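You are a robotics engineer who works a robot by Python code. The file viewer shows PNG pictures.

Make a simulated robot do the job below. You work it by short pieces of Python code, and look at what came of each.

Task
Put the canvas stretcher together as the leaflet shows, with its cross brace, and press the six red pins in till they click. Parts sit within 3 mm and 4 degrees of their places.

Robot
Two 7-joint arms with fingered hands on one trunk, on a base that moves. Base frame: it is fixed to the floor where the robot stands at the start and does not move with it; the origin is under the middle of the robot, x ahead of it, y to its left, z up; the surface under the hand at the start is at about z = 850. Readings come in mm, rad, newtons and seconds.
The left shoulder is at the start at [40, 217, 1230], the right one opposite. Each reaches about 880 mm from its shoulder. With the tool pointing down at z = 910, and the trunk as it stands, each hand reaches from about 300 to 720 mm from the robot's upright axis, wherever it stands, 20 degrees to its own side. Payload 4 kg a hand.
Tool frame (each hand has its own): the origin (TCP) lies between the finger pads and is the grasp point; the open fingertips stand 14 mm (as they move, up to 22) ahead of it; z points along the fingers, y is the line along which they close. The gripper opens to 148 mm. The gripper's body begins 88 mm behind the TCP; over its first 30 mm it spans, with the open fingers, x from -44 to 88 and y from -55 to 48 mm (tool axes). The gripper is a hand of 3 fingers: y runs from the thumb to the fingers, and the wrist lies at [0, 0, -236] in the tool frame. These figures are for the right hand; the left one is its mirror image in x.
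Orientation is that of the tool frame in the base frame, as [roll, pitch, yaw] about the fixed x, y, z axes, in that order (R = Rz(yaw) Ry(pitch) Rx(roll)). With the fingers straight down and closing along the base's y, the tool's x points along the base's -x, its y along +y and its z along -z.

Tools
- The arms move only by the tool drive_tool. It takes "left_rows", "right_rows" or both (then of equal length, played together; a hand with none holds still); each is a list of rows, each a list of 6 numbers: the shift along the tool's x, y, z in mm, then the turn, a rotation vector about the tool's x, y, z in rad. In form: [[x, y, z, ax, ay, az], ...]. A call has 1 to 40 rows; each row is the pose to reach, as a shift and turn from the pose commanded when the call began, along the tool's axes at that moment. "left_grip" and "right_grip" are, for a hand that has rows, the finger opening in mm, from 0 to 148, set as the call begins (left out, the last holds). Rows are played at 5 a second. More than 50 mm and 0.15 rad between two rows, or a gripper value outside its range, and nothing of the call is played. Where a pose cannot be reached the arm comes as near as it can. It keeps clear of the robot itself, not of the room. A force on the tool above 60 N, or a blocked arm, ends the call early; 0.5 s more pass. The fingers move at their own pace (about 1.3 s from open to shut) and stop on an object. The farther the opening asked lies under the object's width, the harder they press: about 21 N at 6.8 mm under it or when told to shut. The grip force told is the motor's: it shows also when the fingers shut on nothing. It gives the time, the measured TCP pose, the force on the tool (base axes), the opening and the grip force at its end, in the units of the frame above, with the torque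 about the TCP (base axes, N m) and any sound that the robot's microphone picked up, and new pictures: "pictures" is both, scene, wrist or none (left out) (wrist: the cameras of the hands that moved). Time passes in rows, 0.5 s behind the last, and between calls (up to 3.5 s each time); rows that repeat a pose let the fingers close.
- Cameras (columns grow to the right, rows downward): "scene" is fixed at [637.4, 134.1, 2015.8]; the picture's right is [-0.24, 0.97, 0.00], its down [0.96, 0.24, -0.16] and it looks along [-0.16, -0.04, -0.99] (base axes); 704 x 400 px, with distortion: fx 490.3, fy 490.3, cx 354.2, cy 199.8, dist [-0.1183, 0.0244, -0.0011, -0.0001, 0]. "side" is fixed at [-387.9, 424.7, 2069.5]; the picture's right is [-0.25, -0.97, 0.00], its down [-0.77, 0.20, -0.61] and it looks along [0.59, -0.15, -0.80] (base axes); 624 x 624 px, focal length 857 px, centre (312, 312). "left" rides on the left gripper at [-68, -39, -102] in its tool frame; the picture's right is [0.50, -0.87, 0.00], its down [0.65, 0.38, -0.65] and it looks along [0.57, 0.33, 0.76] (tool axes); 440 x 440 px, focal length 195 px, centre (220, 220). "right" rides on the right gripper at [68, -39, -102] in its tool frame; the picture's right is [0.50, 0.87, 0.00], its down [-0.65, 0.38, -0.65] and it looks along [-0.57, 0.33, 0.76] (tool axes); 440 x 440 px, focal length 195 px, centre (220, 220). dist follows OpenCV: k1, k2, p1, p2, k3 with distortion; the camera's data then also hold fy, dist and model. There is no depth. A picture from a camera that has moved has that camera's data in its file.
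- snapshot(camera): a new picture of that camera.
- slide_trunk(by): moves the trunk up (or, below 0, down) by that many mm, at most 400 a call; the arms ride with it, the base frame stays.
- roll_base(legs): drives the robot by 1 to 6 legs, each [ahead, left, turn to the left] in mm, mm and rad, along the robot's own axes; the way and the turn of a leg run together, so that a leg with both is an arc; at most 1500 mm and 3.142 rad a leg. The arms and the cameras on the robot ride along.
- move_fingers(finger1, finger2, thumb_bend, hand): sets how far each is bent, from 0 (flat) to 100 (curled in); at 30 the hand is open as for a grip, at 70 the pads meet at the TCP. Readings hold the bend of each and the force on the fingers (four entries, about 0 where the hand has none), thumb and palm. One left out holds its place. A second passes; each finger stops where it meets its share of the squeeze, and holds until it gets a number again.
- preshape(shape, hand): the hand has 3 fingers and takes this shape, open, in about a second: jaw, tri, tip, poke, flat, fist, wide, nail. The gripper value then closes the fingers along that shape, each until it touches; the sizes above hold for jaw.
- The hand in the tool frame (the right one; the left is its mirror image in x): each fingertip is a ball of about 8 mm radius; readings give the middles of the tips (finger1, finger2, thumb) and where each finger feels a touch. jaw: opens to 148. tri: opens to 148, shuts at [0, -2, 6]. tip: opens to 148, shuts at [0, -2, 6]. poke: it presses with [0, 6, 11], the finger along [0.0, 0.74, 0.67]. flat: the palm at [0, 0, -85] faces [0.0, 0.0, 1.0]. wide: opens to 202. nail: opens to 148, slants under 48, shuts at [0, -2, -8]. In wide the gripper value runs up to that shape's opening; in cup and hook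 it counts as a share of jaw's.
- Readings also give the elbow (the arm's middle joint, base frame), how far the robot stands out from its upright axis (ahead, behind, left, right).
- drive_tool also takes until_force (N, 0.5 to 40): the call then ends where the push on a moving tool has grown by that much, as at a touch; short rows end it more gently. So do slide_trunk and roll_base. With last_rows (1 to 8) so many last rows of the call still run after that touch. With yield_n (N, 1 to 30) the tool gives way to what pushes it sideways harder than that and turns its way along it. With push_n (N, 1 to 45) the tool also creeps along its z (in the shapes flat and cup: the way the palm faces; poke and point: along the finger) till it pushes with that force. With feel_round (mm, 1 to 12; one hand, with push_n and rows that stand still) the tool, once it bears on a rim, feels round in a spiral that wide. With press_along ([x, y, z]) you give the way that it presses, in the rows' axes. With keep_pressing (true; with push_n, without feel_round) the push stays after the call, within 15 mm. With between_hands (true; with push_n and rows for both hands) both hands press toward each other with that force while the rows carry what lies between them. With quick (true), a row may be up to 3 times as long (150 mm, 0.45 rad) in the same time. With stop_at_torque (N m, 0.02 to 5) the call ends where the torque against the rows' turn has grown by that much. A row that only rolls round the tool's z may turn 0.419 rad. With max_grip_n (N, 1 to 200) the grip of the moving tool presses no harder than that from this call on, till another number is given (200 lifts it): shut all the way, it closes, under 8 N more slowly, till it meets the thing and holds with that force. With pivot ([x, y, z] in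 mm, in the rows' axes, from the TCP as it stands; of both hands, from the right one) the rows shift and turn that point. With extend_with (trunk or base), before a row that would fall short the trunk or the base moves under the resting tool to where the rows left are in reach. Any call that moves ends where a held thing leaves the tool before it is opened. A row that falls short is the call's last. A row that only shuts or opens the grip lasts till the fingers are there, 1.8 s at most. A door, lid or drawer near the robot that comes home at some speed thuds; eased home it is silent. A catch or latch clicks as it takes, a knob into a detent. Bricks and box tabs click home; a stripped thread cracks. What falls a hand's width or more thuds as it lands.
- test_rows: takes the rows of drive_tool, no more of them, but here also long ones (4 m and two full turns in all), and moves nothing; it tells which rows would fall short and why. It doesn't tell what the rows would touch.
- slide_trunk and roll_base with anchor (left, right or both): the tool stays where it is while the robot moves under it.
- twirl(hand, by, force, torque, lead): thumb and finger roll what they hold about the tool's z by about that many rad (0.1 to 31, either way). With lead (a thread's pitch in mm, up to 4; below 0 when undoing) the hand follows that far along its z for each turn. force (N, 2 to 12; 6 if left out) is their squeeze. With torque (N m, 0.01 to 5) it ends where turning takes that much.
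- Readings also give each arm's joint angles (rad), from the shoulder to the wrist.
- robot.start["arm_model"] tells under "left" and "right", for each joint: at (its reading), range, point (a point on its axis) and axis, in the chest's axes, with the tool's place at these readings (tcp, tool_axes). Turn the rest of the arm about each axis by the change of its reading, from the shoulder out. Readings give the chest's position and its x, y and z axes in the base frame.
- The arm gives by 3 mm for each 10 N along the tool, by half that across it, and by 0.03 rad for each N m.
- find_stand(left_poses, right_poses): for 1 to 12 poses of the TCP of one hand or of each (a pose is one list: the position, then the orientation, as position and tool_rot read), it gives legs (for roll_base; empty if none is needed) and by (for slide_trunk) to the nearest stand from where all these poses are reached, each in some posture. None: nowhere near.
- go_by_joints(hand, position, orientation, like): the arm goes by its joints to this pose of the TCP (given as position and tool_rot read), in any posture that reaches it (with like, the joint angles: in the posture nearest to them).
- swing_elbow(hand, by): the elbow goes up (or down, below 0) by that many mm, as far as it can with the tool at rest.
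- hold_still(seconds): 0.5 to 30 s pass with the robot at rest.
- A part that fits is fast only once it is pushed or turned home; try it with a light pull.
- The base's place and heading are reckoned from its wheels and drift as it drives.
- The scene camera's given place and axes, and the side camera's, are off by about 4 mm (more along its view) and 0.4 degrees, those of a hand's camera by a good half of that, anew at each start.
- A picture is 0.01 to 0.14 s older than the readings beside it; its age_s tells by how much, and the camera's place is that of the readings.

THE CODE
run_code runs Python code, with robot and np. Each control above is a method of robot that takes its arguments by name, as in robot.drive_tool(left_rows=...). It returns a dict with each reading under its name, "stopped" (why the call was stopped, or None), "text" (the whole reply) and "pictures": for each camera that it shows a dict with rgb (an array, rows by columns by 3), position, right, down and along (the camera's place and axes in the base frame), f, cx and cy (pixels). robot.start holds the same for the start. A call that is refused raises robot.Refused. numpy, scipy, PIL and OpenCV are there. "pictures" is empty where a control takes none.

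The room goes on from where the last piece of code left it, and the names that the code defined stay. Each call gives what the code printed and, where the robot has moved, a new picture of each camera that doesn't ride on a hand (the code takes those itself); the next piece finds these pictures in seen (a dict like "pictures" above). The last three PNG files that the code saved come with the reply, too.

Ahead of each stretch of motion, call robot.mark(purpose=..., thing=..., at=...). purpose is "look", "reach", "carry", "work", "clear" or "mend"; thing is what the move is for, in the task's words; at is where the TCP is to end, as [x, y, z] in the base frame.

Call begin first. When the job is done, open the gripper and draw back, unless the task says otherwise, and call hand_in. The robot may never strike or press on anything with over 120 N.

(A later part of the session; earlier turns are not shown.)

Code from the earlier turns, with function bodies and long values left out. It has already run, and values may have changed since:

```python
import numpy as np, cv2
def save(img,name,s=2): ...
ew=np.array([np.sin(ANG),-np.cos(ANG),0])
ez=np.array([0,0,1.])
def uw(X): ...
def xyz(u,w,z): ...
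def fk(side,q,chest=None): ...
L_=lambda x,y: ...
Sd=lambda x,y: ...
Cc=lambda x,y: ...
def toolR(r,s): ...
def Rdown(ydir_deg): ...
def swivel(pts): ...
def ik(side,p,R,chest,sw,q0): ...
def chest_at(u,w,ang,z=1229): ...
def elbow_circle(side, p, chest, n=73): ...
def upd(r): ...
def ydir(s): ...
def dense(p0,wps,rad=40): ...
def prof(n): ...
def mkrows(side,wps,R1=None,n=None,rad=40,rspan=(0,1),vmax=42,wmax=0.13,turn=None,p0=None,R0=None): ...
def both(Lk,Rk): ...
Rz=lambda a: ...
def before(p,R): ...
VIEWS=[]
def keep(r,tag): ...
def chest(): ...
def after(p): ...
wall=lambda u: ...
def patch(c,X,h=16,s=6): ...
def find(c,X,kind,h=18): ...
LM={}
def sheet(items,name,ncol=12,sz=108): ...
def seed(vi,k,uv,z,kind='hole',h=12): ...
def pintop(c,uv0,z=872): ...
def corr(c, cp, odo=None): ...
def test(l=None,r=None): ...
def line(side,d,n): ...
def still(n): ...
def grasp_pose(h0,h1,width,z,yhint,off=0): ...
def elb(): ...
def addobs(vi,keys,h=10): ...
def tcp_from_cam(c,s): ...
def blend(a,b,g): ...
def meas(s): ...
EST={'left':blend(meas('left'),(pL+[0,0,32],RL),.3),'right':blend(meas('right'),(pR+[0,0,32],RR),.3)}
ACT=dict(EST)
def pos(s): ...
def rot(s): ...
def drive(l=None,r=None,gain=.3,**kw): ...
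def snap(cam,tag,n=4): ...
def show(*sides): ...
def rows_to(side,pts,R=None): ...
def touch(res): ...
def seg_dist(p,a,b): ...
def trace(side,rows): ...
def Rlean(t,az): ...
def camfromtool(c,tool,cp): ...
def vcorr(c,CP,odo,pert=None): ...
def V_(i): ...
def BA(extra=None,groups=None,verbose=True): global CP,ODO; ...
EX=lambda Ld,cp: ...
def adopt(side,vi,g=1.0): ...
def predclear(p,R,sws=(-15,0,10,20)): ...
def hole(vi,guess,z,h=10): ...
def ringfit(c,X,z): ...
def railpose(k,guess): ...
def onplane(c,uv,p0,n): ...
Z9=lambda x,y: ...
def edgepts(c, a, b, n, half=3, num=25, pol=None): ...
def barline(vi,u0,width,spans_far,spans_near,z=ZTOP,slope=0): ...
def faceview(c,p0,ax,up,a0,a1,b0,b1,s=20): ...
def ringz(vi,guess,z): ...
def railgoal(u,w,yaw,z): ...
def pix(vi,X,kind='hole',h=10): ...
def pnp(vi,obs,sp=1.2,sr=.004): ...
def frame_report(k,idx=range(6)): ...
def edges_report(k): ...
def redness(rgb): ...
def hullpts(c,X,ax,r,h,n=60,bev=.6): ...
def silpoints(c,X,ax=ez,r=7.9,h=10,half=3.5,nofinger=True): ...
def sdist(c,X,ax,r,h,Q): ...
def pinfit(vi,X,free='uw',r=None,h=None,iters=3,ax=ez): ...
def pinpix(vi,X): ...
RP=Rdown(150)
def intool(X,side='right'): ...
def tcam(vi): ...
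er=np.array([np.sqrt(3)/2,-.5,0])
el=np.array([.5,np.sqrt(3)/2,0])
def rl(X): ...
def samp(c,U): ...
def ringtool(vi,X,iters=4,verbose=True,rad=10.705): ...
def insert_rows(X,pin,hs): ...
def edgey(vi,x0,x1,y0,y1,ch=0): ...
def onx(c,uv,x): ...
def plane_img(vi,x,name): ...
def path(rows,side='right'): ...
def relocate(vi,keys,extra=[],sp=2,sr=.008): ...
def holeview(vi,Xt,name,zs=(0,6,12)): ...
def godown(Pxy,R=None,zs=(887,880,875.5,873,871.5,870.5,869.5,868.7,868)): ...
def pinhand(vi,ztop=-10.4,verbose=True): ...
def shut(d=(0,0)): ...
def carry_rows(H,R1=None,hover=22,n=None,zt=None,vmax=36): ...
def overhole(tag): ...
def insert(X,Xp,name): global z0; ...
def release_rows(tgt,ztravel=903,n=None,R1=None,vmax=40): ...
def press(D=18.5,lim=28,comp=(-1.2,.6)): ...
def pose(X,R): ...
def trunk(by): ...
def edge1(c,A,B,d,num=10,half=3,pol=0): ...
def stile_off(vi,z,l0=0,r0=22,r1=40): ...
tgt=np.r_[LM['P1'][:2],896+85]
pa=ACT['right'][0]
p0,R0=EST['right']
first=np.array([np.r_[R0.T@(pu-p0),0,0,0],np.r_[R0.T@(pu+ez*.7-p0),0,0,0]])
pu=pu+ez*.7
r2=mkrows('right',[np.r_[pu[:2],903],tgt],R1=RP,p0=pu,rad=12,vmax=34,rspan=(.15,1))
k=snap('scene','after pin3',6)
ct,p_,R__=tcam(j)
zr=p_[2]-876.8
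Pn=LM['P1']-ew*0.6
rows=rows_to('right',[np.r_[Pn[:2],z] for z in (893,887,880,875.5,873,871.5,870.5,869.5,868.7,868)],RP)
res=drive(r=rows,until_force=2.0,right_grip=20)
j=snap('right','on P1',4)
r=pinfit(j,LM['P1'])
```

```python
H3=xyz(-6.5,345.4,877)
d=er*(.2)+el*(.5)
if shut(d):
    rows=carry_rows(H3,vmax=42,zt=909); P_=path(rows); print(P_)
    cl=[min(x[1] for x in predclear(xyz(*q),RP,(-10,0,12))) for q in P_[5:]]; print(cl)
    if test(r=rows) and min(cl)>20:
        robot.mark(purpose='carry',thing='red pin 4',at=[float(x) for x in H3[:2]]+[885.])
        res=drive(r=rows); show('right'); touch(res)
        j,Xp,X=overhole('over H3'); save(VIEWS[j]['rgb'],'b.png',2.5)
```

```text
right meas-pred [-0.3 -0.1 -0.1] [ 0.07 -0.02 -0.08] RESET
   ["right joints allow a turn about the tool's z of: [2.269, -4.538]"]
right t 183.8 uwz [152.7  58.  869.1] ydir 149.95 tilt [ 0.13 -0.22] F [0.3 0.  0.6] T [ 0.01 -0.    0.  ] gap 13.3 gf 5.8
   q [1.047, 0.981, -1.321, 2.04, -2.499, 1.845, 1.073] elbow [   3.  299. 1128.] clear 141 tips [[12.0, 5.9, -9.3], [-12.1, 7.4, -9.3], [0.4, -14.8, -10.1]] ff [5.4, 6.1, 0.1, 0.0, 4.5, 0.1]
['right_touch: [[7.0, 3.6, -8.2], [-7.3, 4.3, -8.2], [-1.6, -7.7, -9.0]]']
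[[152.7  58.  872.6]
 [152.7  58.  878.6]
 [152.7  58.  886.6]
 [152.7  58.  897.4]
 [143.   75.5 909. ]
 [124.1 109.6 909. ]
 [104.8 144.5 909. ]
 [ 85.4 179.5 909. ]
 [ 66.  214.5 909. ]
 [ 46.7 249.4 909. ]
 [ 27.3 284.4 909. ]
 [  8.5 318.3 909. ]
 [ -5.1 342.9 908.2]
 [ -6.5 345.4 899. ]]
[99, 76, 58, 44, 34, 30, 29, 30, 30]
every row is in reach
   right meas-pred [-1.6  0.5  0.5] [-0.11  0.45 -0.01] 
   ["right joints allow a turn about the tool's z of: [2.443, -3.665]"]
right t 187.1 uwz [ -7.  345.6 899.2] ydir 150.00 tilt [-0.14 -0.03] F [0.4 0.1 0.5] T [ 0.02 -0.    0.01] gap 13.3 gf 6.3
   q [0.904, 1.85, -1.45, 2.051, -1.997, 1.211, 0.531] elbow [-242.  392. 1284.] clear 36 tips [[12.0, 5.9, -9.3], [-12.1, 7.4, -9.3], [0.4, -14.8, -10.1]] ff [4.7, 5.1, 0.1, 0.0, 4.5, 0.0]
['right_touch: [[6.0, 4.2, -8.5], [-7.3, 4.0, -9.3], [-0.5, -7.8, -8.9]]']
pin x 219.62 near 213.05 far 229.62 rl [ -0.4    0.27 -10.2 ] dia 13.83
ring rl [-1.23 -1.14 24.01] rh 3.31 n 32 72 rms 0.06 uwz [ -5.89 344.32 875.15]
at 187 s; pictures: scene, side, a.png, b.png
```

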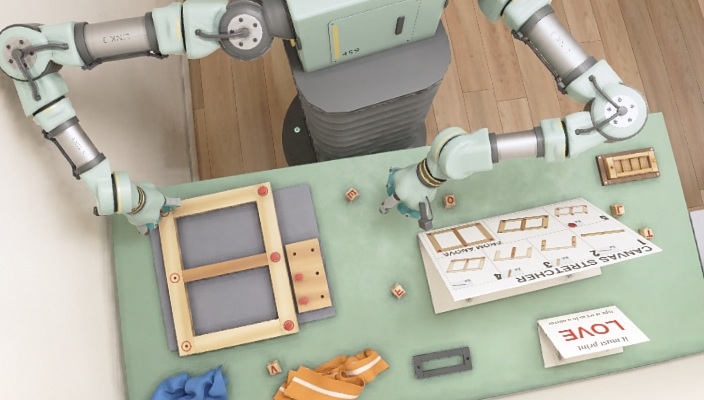

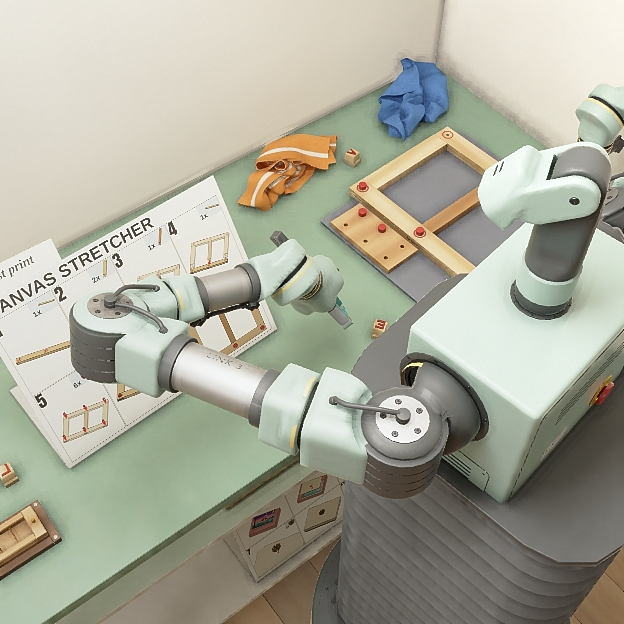

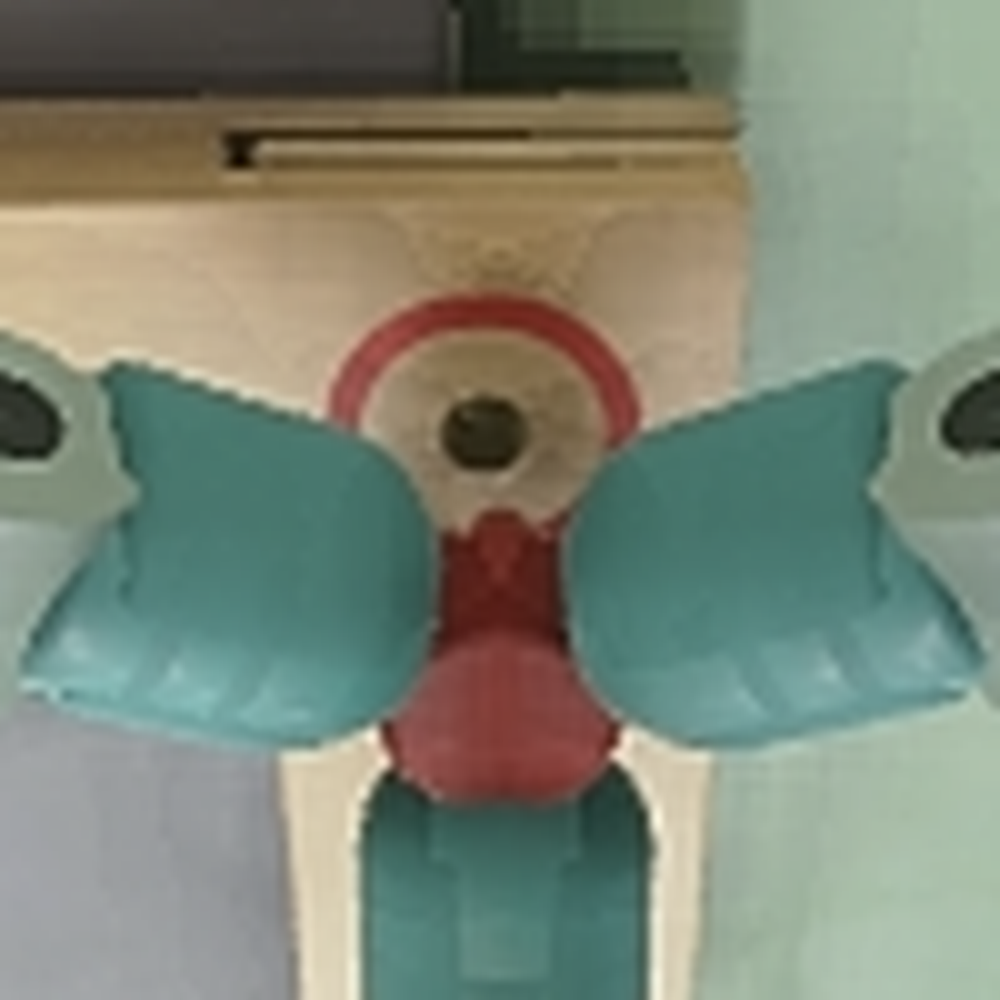

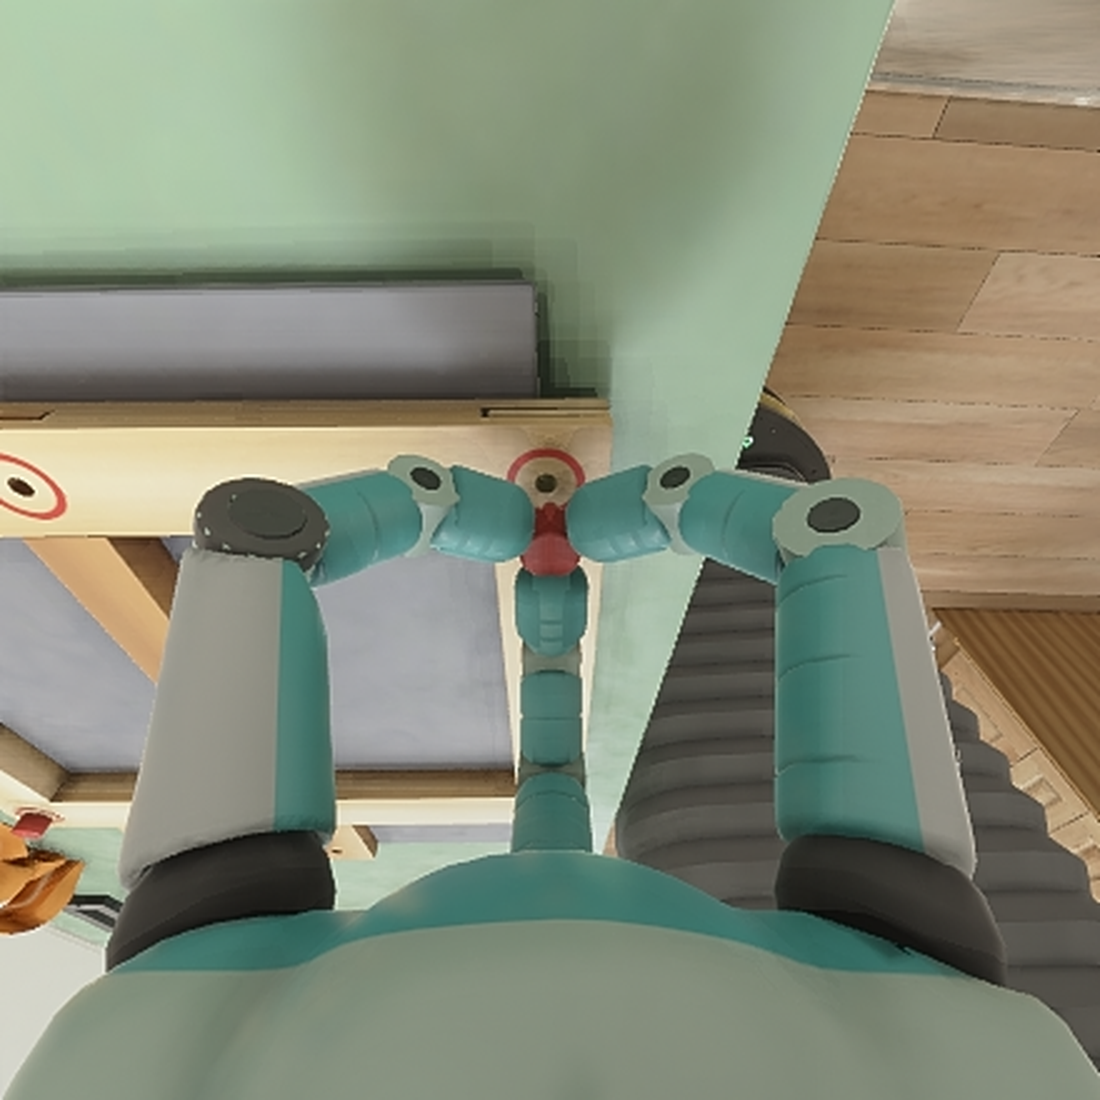

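```python
so=stile_off(j,X[2],-1,-35,-60); print(so,rl(X))
if abs(so[1]-X@el)<1.3:
    h,j=insert(X,Xp,'red pin 4')
```

```text
(array([-19.06,  18.47]), np.float64(-0.29), np.float64(37.53)) [-1.23 -1.14 24.01]
   right meas-pred [0.1 0.7 5.5] [-0.15 -0.16  0.05] RESET
   ["right joints allow a turn about the tool's z of: [2.443, -3.665]", "stopped in row 10 (right hand): the force on the tool changed by as much as was asked; the commanded pose now lies on the row's line, as far along as the tool got"]
right t 189.6 uwz [ -5.6 345.3 881.1] ydir 150.04 tilt [-0.06  0.18] F [ 0.   0.2 -1. ] T [-0.01 -0.   -0.01] gap 13.7 gf 5.9
   q [0.89, 1.819, -1.489, 2.037, -2.018, 1.148, 0.578] elbow [-232.  395. 1277.] clear 34 tips [[12.0, 5.9, -9.3], [-12.1, 7.4, -9.3], [0.4, -14.8, -10.1]] ff [6.9, 4.9, 0.0, 0.1, 4.6, 0.1]
['right_touch: [[6.1, 3.7, -6.8], [-6.9, 4.3, -10.0], [-1.0, -7.7, -8.7]]']
height 5.985942442102214
pin x 219.94 near 213.63 far 229.71 rl [ -0.67   0.47 -10.2 ] dia 13.46
at 190 s; pictures: scene, side, a.png
```

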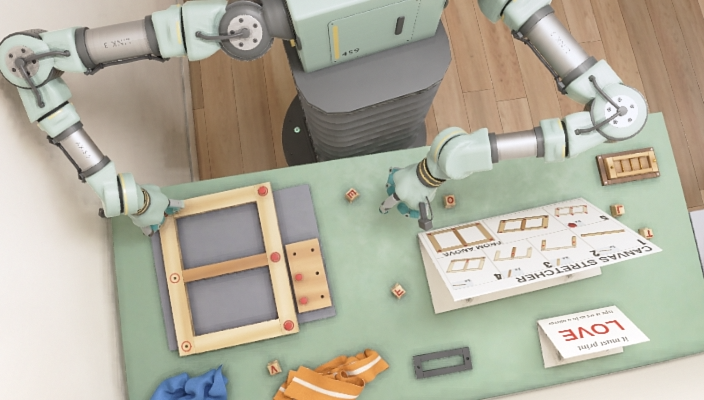

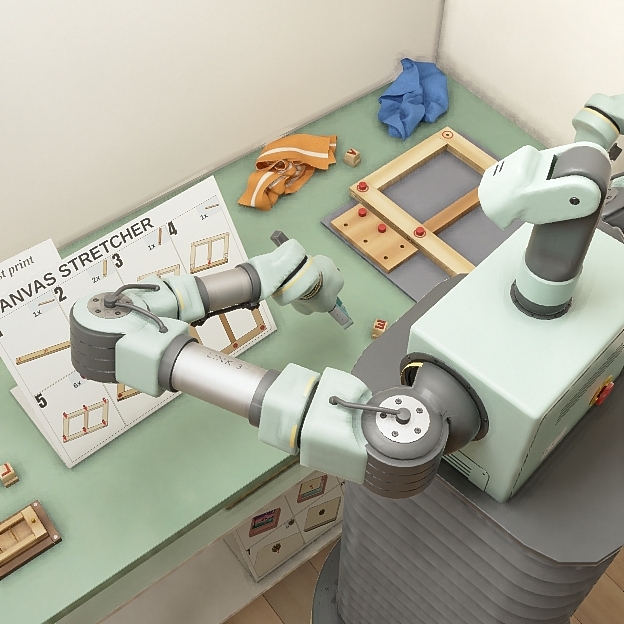

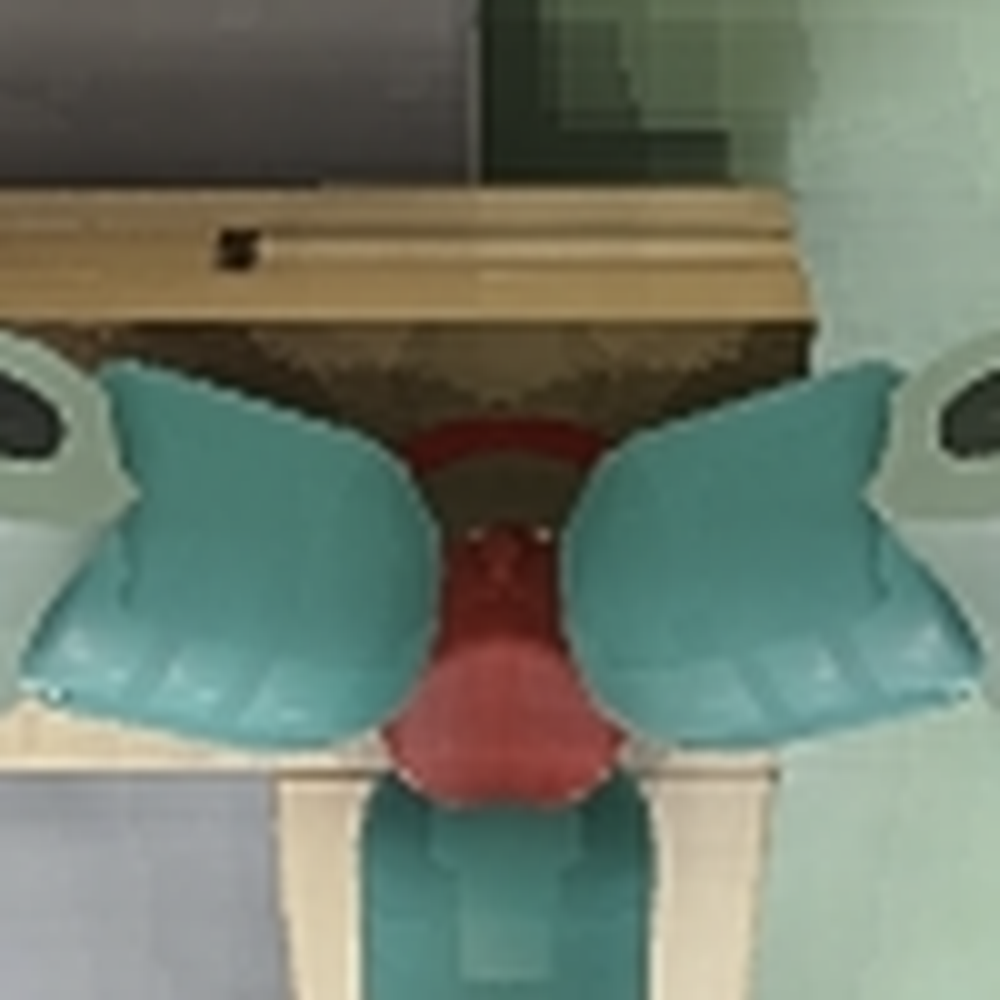

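```python
ok,j=press(D=18.5,comp=(-1.1,.3)); print(ok)
```

```text
right meas-pred [ 1.2 -0.9  3.2] [ 0.11 -0.46 -0.09] RESET
   ["right joints allow a turn about the tool's z of: [2.443, -3.665]", 'heard: snap']
right t 192.3 uwz [ -5.7 344.8 872.5] ydir 149.95 tilt [0.4  0.28] F [-1.   0.6 22.2] T [ 0.02  0.01 -0.01] gap 16.0 gf 14.4
   q [0.88, 1.803, -1.51, 2.016, -2.019, 1.108, 0.593] elbow [-228.  400. 1273.] clear 29 tips [[11.1, 6.3, -11.1], [-11.0, 6.3, -11.3], [-0.1, -13.0, -11.5]] ff [19.2, 22.7, 0.0, 0.0, 18.0, 0.0]
['right_touch: [[6.5, 4.9, -8.9], [-8.8, 4.8, -8.1], [-1.5, -9.2, -9.3]]']
height -2.6425923903520925
True
at 192 s; pictures: scene, side, a.png
```

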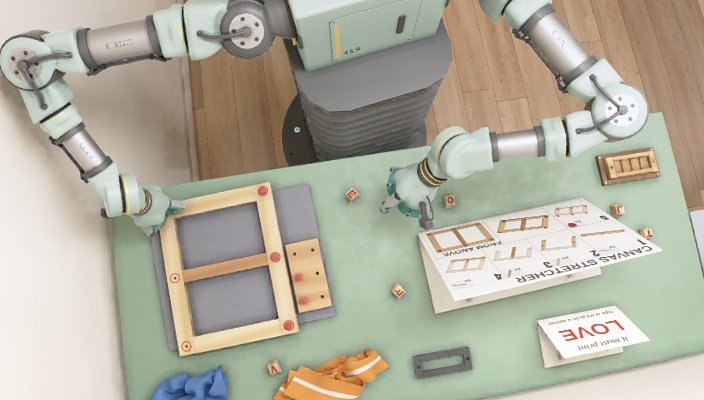

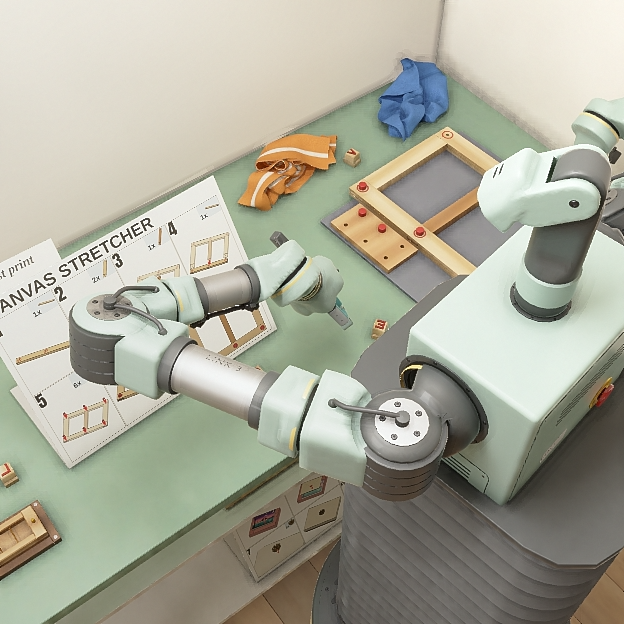

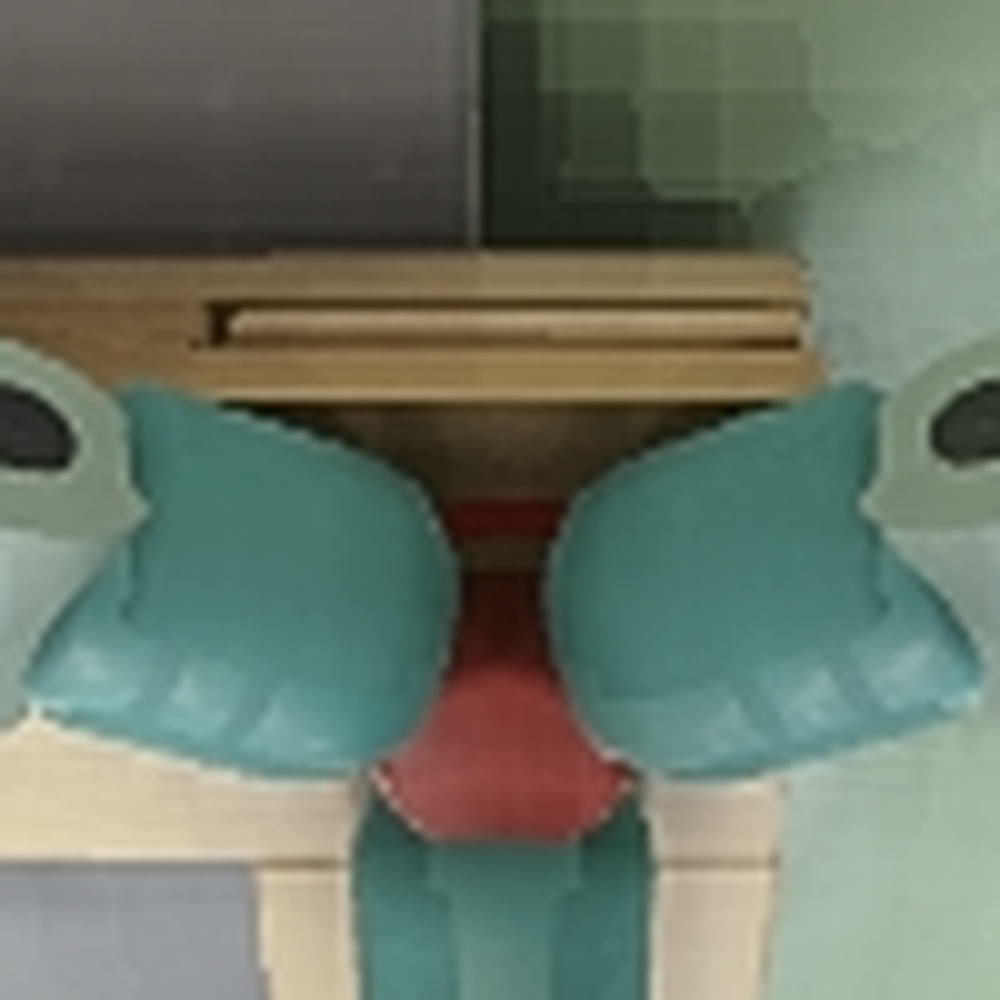

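```python
tgt=np.r_[(LM['P3']-ew*.6)[:2],895]
pa=ACT['right'][0]; p0,R0=EST['right']; pu=np.r_[p0[:2]*.6+pa[:2]*.4,pa[2]+0.5]
first=np.array([np.r_[R0.T@(q-p0),0,0,0] for q in (pu,pu+ez*.7,pu+ez*8)]); pu=pu+ez*8
r2=mkrows('right',[np.r_[pu[:2],907],np.r_[tgt[:2],907],tgt],R1=RP,p0=pu,rad=12,vmax=42,rspan=(.15,1)); r2[:,:3]+=R0.T@(pu-p0)
rows=np.r_[first,r2]; print(path(rows))
if test(r=rows):
    robot.mark(purpose='reach',thing='red pin 5',at=[float(x) for x in tgt[:2]]+[870.])
    res=drive(r=rows,right_grip=20); show('right')
    j=snap('right','over P3',6); print(j); save(VIEWS[j]['rgb'],'a.png',2.5)
    r=pinfit(j,LM['P3']); print(uw(r[0]).round(2),uw(LM['P3']).round(2),round(r[3],2),r[4]); r=pinfit(j,LM['P3'],'uwz'); print(uw(r[0]).round(2))
    k=snap('scene','after pin4',6); edges_report(k); frame_report(k,[4,5])
```

```text
[[ -6.3 345.3 873. ]
 [ -6.3 345.3 873.7]
 [ -6.3 345.3 881. ]
 [ -6.3 345.3 891.1]
 [  2.9 333.1 907. ]
 [ 25.6 302.6 907. ]
 [ 49.6 270.5 907. ]
 [ 73.6 238.5 907. ]
 [ 97.5 206.4 907. ]
 [121.5 174.3 907. ]
 [145.4 142.2 907. ]
 [169.4 110.2 907. ]
 [192.   79.9 907. ]
 [207.4  59.4 904.3]
 [208.2  58.3 895. ]]
every row is in reach
   right meas-pred [ 0.7 -0.4  0.6] [-0.1  -0.03  0.03] 
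   ["right joints allow a turn about the tool's z of: [2.443, -4.189]"]
right t 195.9 uwz [208.4  58.2 895.2] ydir 150.01 tilt [-0.    0.03] F [-0.5 -0.3  0. ] T [-0.02  0.    0.01] gap 19.1 gf 0.1
   q [1.145, 0.906, -1.3, 1.847, -2.461, 1.916, 0.913] elbow [  32.  274. 1143.] clear 167 tips [[15.2, 9.7, -7.8], [-15.1, 8.5, -8.3], [-0.7, -17.7, -8.2]] ff [0.0, 0.0, 0.0, 0.0, 0.0, 0.0]
115
[207.59  58.52 880.56] [208.16  58.89 880.56] 0.36 44
[207.6   59.16 881.54]
near [[-25.91, 12.04], [-25.61, nan]] rail ends [-26.06, nan]
far [[292.11, 330.61], [293.64, 331.87]] rail ends [330.41, 331.49]
4 [152.97 345.48] 10.76 | 5 [312.08 344.79] 10.54 |
at 196 s; pictures: scene, side, a.png
```

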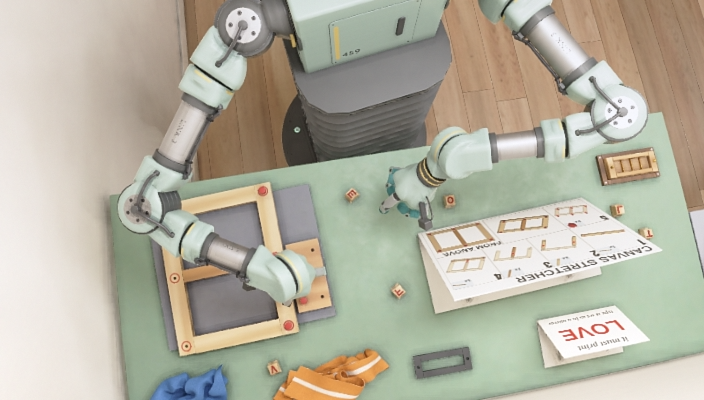

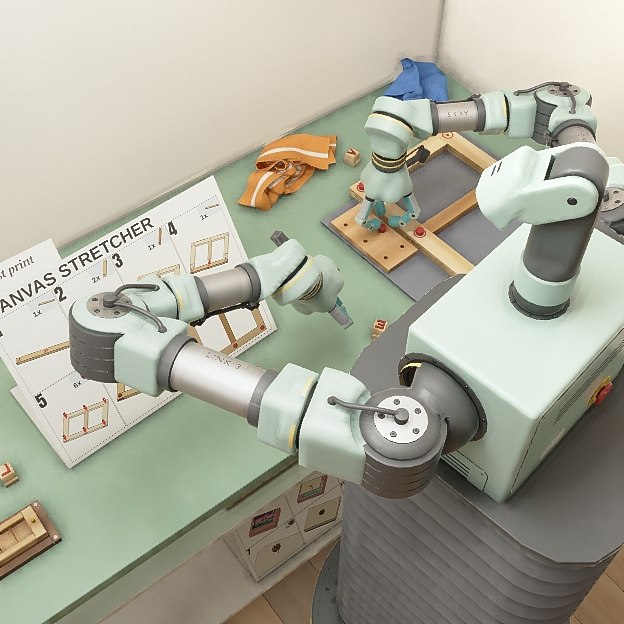

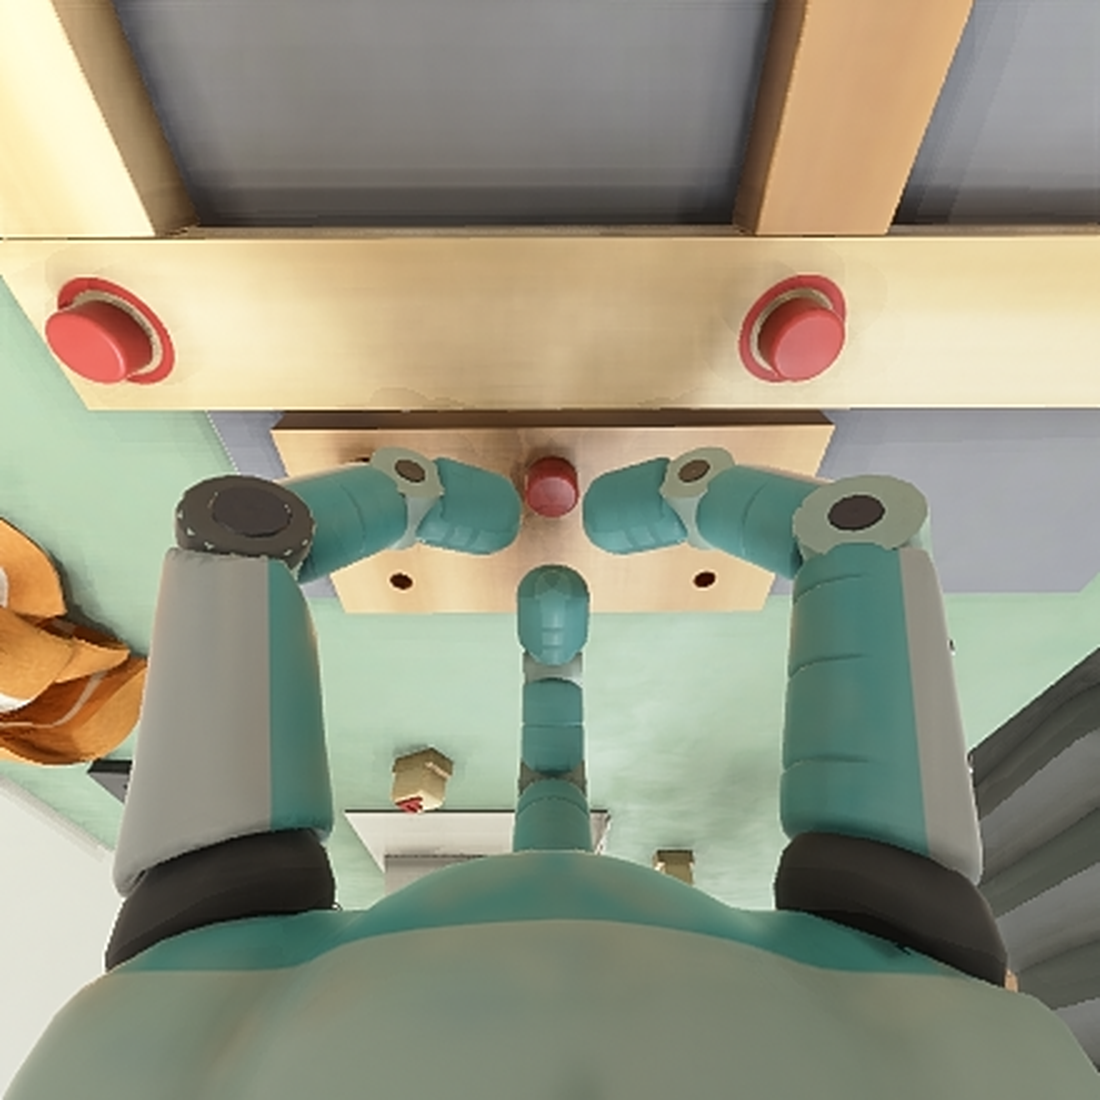

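```python
def pick(Pn,H,name,zt=907):
    res=godown(Pn)
    j=snap('right','on '+name,4); save(VIEWS[j]['rgb'][140:270,140:300],'c.png',6)
    z=ACT['right'][0][2]; r=pinfit(j,np.r_[Pn[:2],z+10.4]); Xp=intool(r[0]); print(rl(Xp),r[3:])
    if not(res['stopped'] and 867.5<z<871.5 and np.linalg.norm(Xp[:2])<2.5): print('CHECK'); return None
    d=(Xp-er*.3-el*.1)*.8
    if not shut(d): print('CHECK grip'); return None
    rows=carry_rows(H,vmax=42,zt=zt); P_=path(rows); print(P_[-3:])
    cl=[min(x[1] for x in predclear(xyz(*q),RP,(-10,0,12))) for q in P_[-4:]]; print(cl)
    if test(r=rows) and min(cl)>20:
        robot.mark(purpose='carry',thing=name,at=[float(x) for x in H[:2]]+[885.])
        res=drive(r=rows); show('right'); touch(res)
        out=overhole('over '+name); save(VIEWS[out[0]]['rgb'],'b.png',2.5); return out
H4=xyz(152.97,345.5,877)
out=pick(xyz(207.7,58.3,880),H4,'red pin 5',zt=908)
if out: j,Xp,X=out
```

```text
right meas-pred [1.6 0.3 1.6] [-0.11 -0.02  0.03] RESET
   ["right joints allow a turn about the tool's z of: [2.269, -4.189]", "stopped in row 9 (right hand): the force on the tool changed by as much as was asked; the commanded pose now lies on the row's line, as far along as the tool got"]
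right t 198.7 uwz [209.3  58.6 869.6] ydir 150.03 tilt [-0.03  0.11] F [-0.  -0.4 -0.6] T [ 0.02 -0.01  0.03] gap 19.8 gf 0.0
   q [1.094, 0.894, -1.302, 1.817, -2.478, 1.862, 0.922] elbow [  30.  274. 1130.] clear 167 tips [[15.2, 9.7, -7.8], [-16.5, 8.4, -8.1], [-0.7, -17.7, -8.2]] ff [0.0, 0.0, 0.1, 0.1, 0.1, 0.1]
[]
[  0.67   1.4  -10.4 ] (np.float64(0.527975043606271), 29)
   right meas-pred [-0.7 -0.8 -1.1] [ 0.01 -0.1   0.05] RESET
   ["right joints allow a turn about the tool's z of: [2.269, -4.189]"]
right t 199.8 uwz [207.6  58.1 868.5] ydir 150.08 tilt [0.06 0.14] F [0.  0.2 1.8] T [ 0.   -0.08 -0.03] gap 13.9 gf 5.5
   q [1.091, 0.894, -1.302, 1.82, -2.48, 1.861, 0.927] elbow [  27.  276. 1130.] clear 164 tips [[11.8, 6.7, -8.9], [-12.7, 6.8, -8.2], [-0.2, -14.1, -8.9]] ff [4.6, 4.5, 0.0, 0.0, 4.0, 0.1]
['right_touch: [[6.9, 5.0, -7.7], [-7.6, 3.8, -8.0], [-0.9, -8.2, -9.1]]']
[[159.4 311.8 908. ]
 [153.8 341.2 907.7]
 [153.  345.5 899. ]]
[65, 57, 53, 53]
every row is in reach
   right meas-pred [ 0.2  0.3 -2. ] [0.08 0.11 0.01] 
   ["right joints allow a turn about the tool's z of: [2.618, -3.316]"]
right t 202.9 uwz [153.  345.6 898.4] ydir 150.00 tilt [-0.02 -0.04] F [-0.1  0.6 -0.5] T [ 0.   -0.03  0.  ] gap 13.8 gf 6.3
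   q [0.988, 1.44, -1.23, 1.59, -2.121, 1.59, 0.298] elbow [-121.  382. 1202.] clear 52 tips [[11.8, 6.7, -8.9], [-12.7, 6.8, -8.2], [-0.2, -14.1, -8.9]] ff [3.9, 4.2, 0.0, 0.0, 3.6, 0.1]
['right_touch: [[5.9, 3.2, -9.5], [-6.6, 4.2, -9.4], [-1.9, -7.5, -8.5]]']
pin x 220.49 near 214.35 far 230.69 rl [ -1.39   0.82 -10.2 ] dia 13.78
ring rl [-1.46  0.12 21.19] rh 3.37 n 29 72 rms 0.08 uwz [152.9  344.11 877.21]
at 203 s; pictures: scene, side, c.png, a.png, b.png
```

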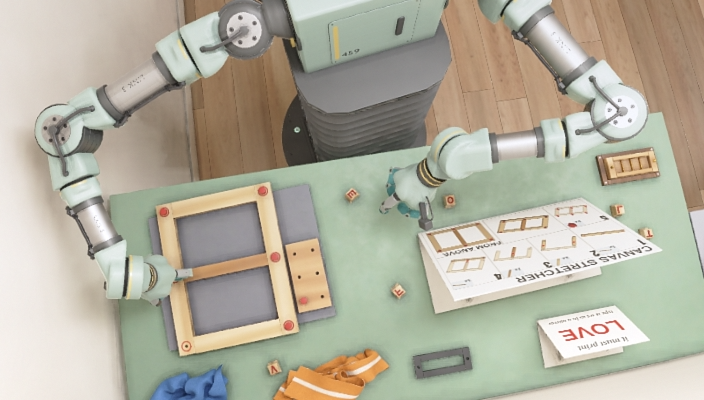

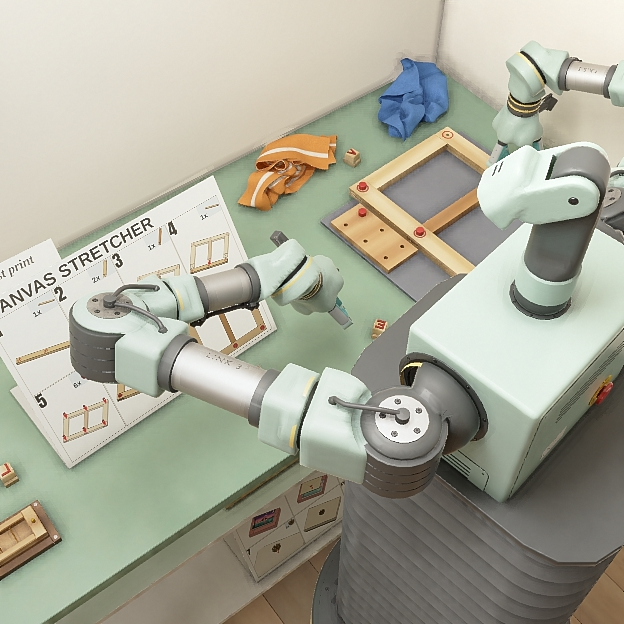

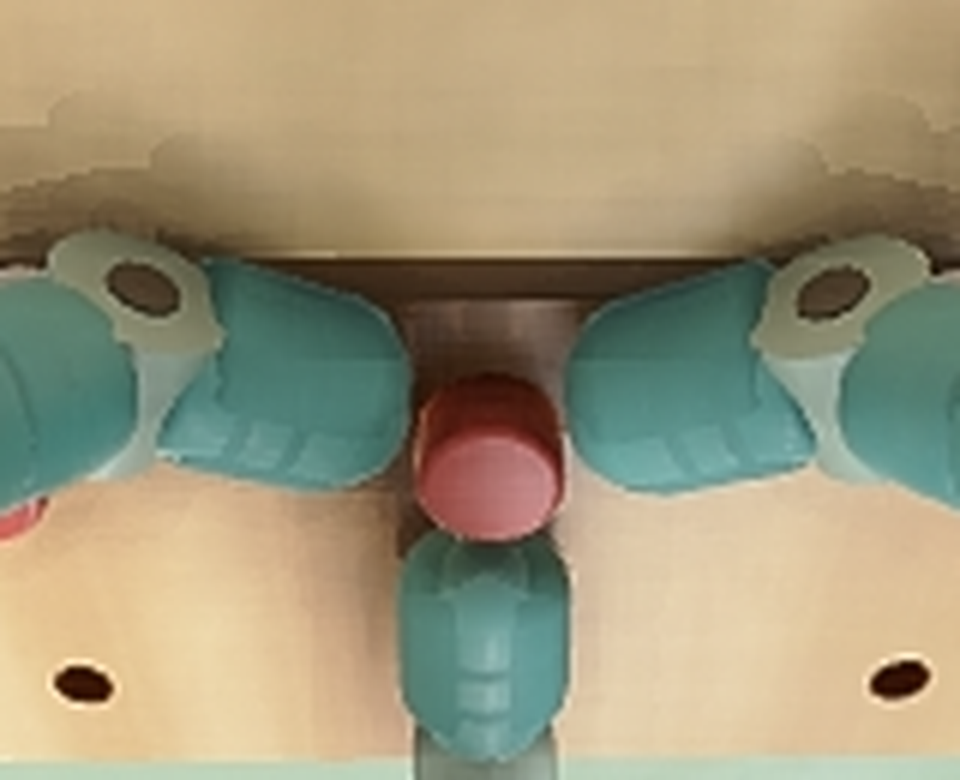

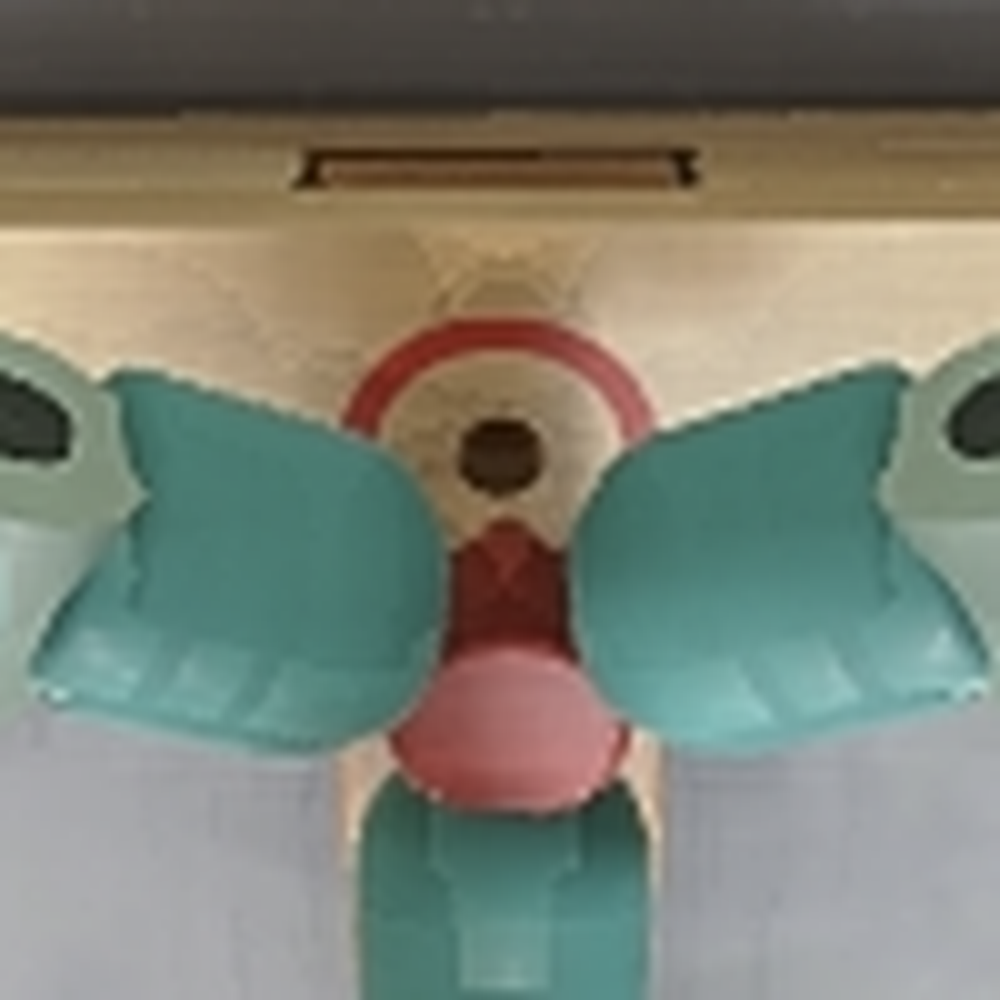

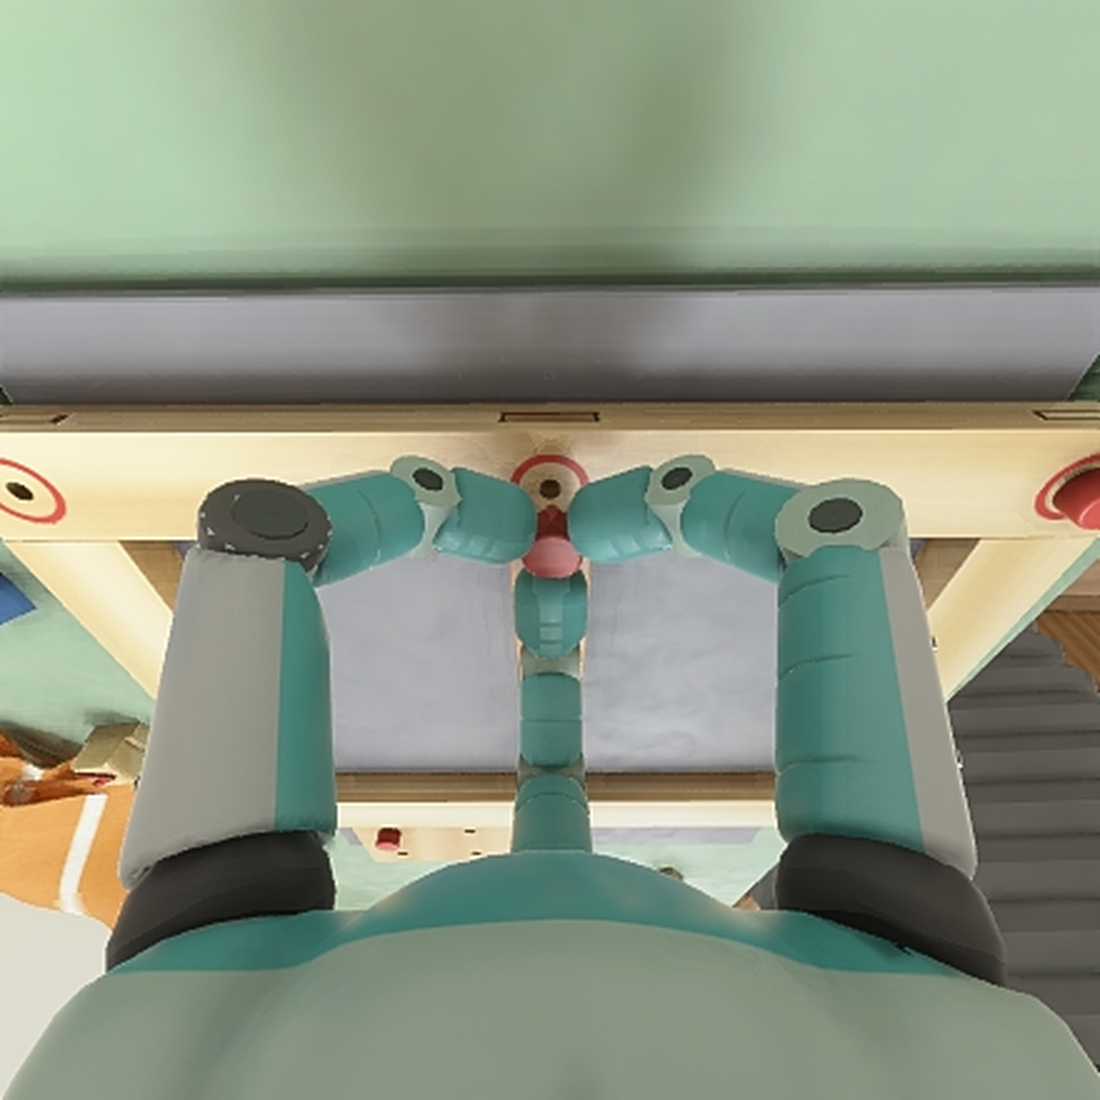

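```python
h,j=insert(X,Xp-el*.25+er*.15,'red pin 5')
save(VIEWS[j]['rgb'][150:250,170:270],'b.png',8)
if h<7.2:
    ok,j=press(D=18.5,comp=(-1.2,.4)); print(ok)
```

```text
right meas-pred [-0.6  0.8  3.8] [-0.04  0.05 -0.04] RESET
   ["right joints allow a turn about the tool's z of: [2.618, -3.316]", "stopped in row 11 (right hand): the force on the tool changed by as much as was asked; the commanded pose now lies on the row's line, as far along as the tool got"]
right t 205.5 uwz [152.9 346.  881.5] ydir 149.97 tilt [-0.08 -0.02] F [-0.9 -0.2 -0.3] T [0.02 0.03 0.03] gap 14.0 gf 5.8
   q [0.958, 1.424, -1.237, 1.569, -2.11, 1.543, 0.314] elbow [-114.  380. 1194.] clear 55 tips [[11.8, 6.7, -8.9], [-12.6, 6.3, -9.2], [-0.2, -12.5, -8.7]] ff [4.0, 4.4, 0.1, 0.0, 3.8, 0.0]
['right_touch: [[6.2, 3.9, -9.5], [-7.8, 4.0, -9.0], [-0.8, -6.4, -8.8]]']
height 4.259876414826181
pin x 220.33 near 214.45 far 230.80 rl [ -1.48   0.72 -10.2 ] dia 13.8
   right meas-pred [1.6 0.2 5.3] [ 0.26 -0.39 -0.19] RESET
   ["right joints allow a turn about the tool's z of: [2.618, -3.316]", 'heard: snap']
right t 208.0 uwz [153.2 346.6 874.2] ydir 149.78 tilt [ 0.38 -0.09] F [-0.5  0.1 19.6] T [0.02 0.01 0.  ] gap 15.1 gf 13.8
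   q [0.934, 1.417, -1.237, 1.553, -2.096, 1.503, 0.325] elbow [-116.  380. 1194.] clear 55 tips [[11.0, 6.2, -10.2], [-12.8, 6.2, -9.7], [-0.2, -13.0, -10.7]] ff [18.0, 20.4, 0.1, 0.1, 18.8, 0.0]
['right_touch: [[6.4, 4.9, -4.8], [-8.9, 5.5, -4.5], [-1.3, -8.9, -5.1]]']
height -3.012875032870852
True
at 208 s; pictures: scene, side, b.png, a.png
```

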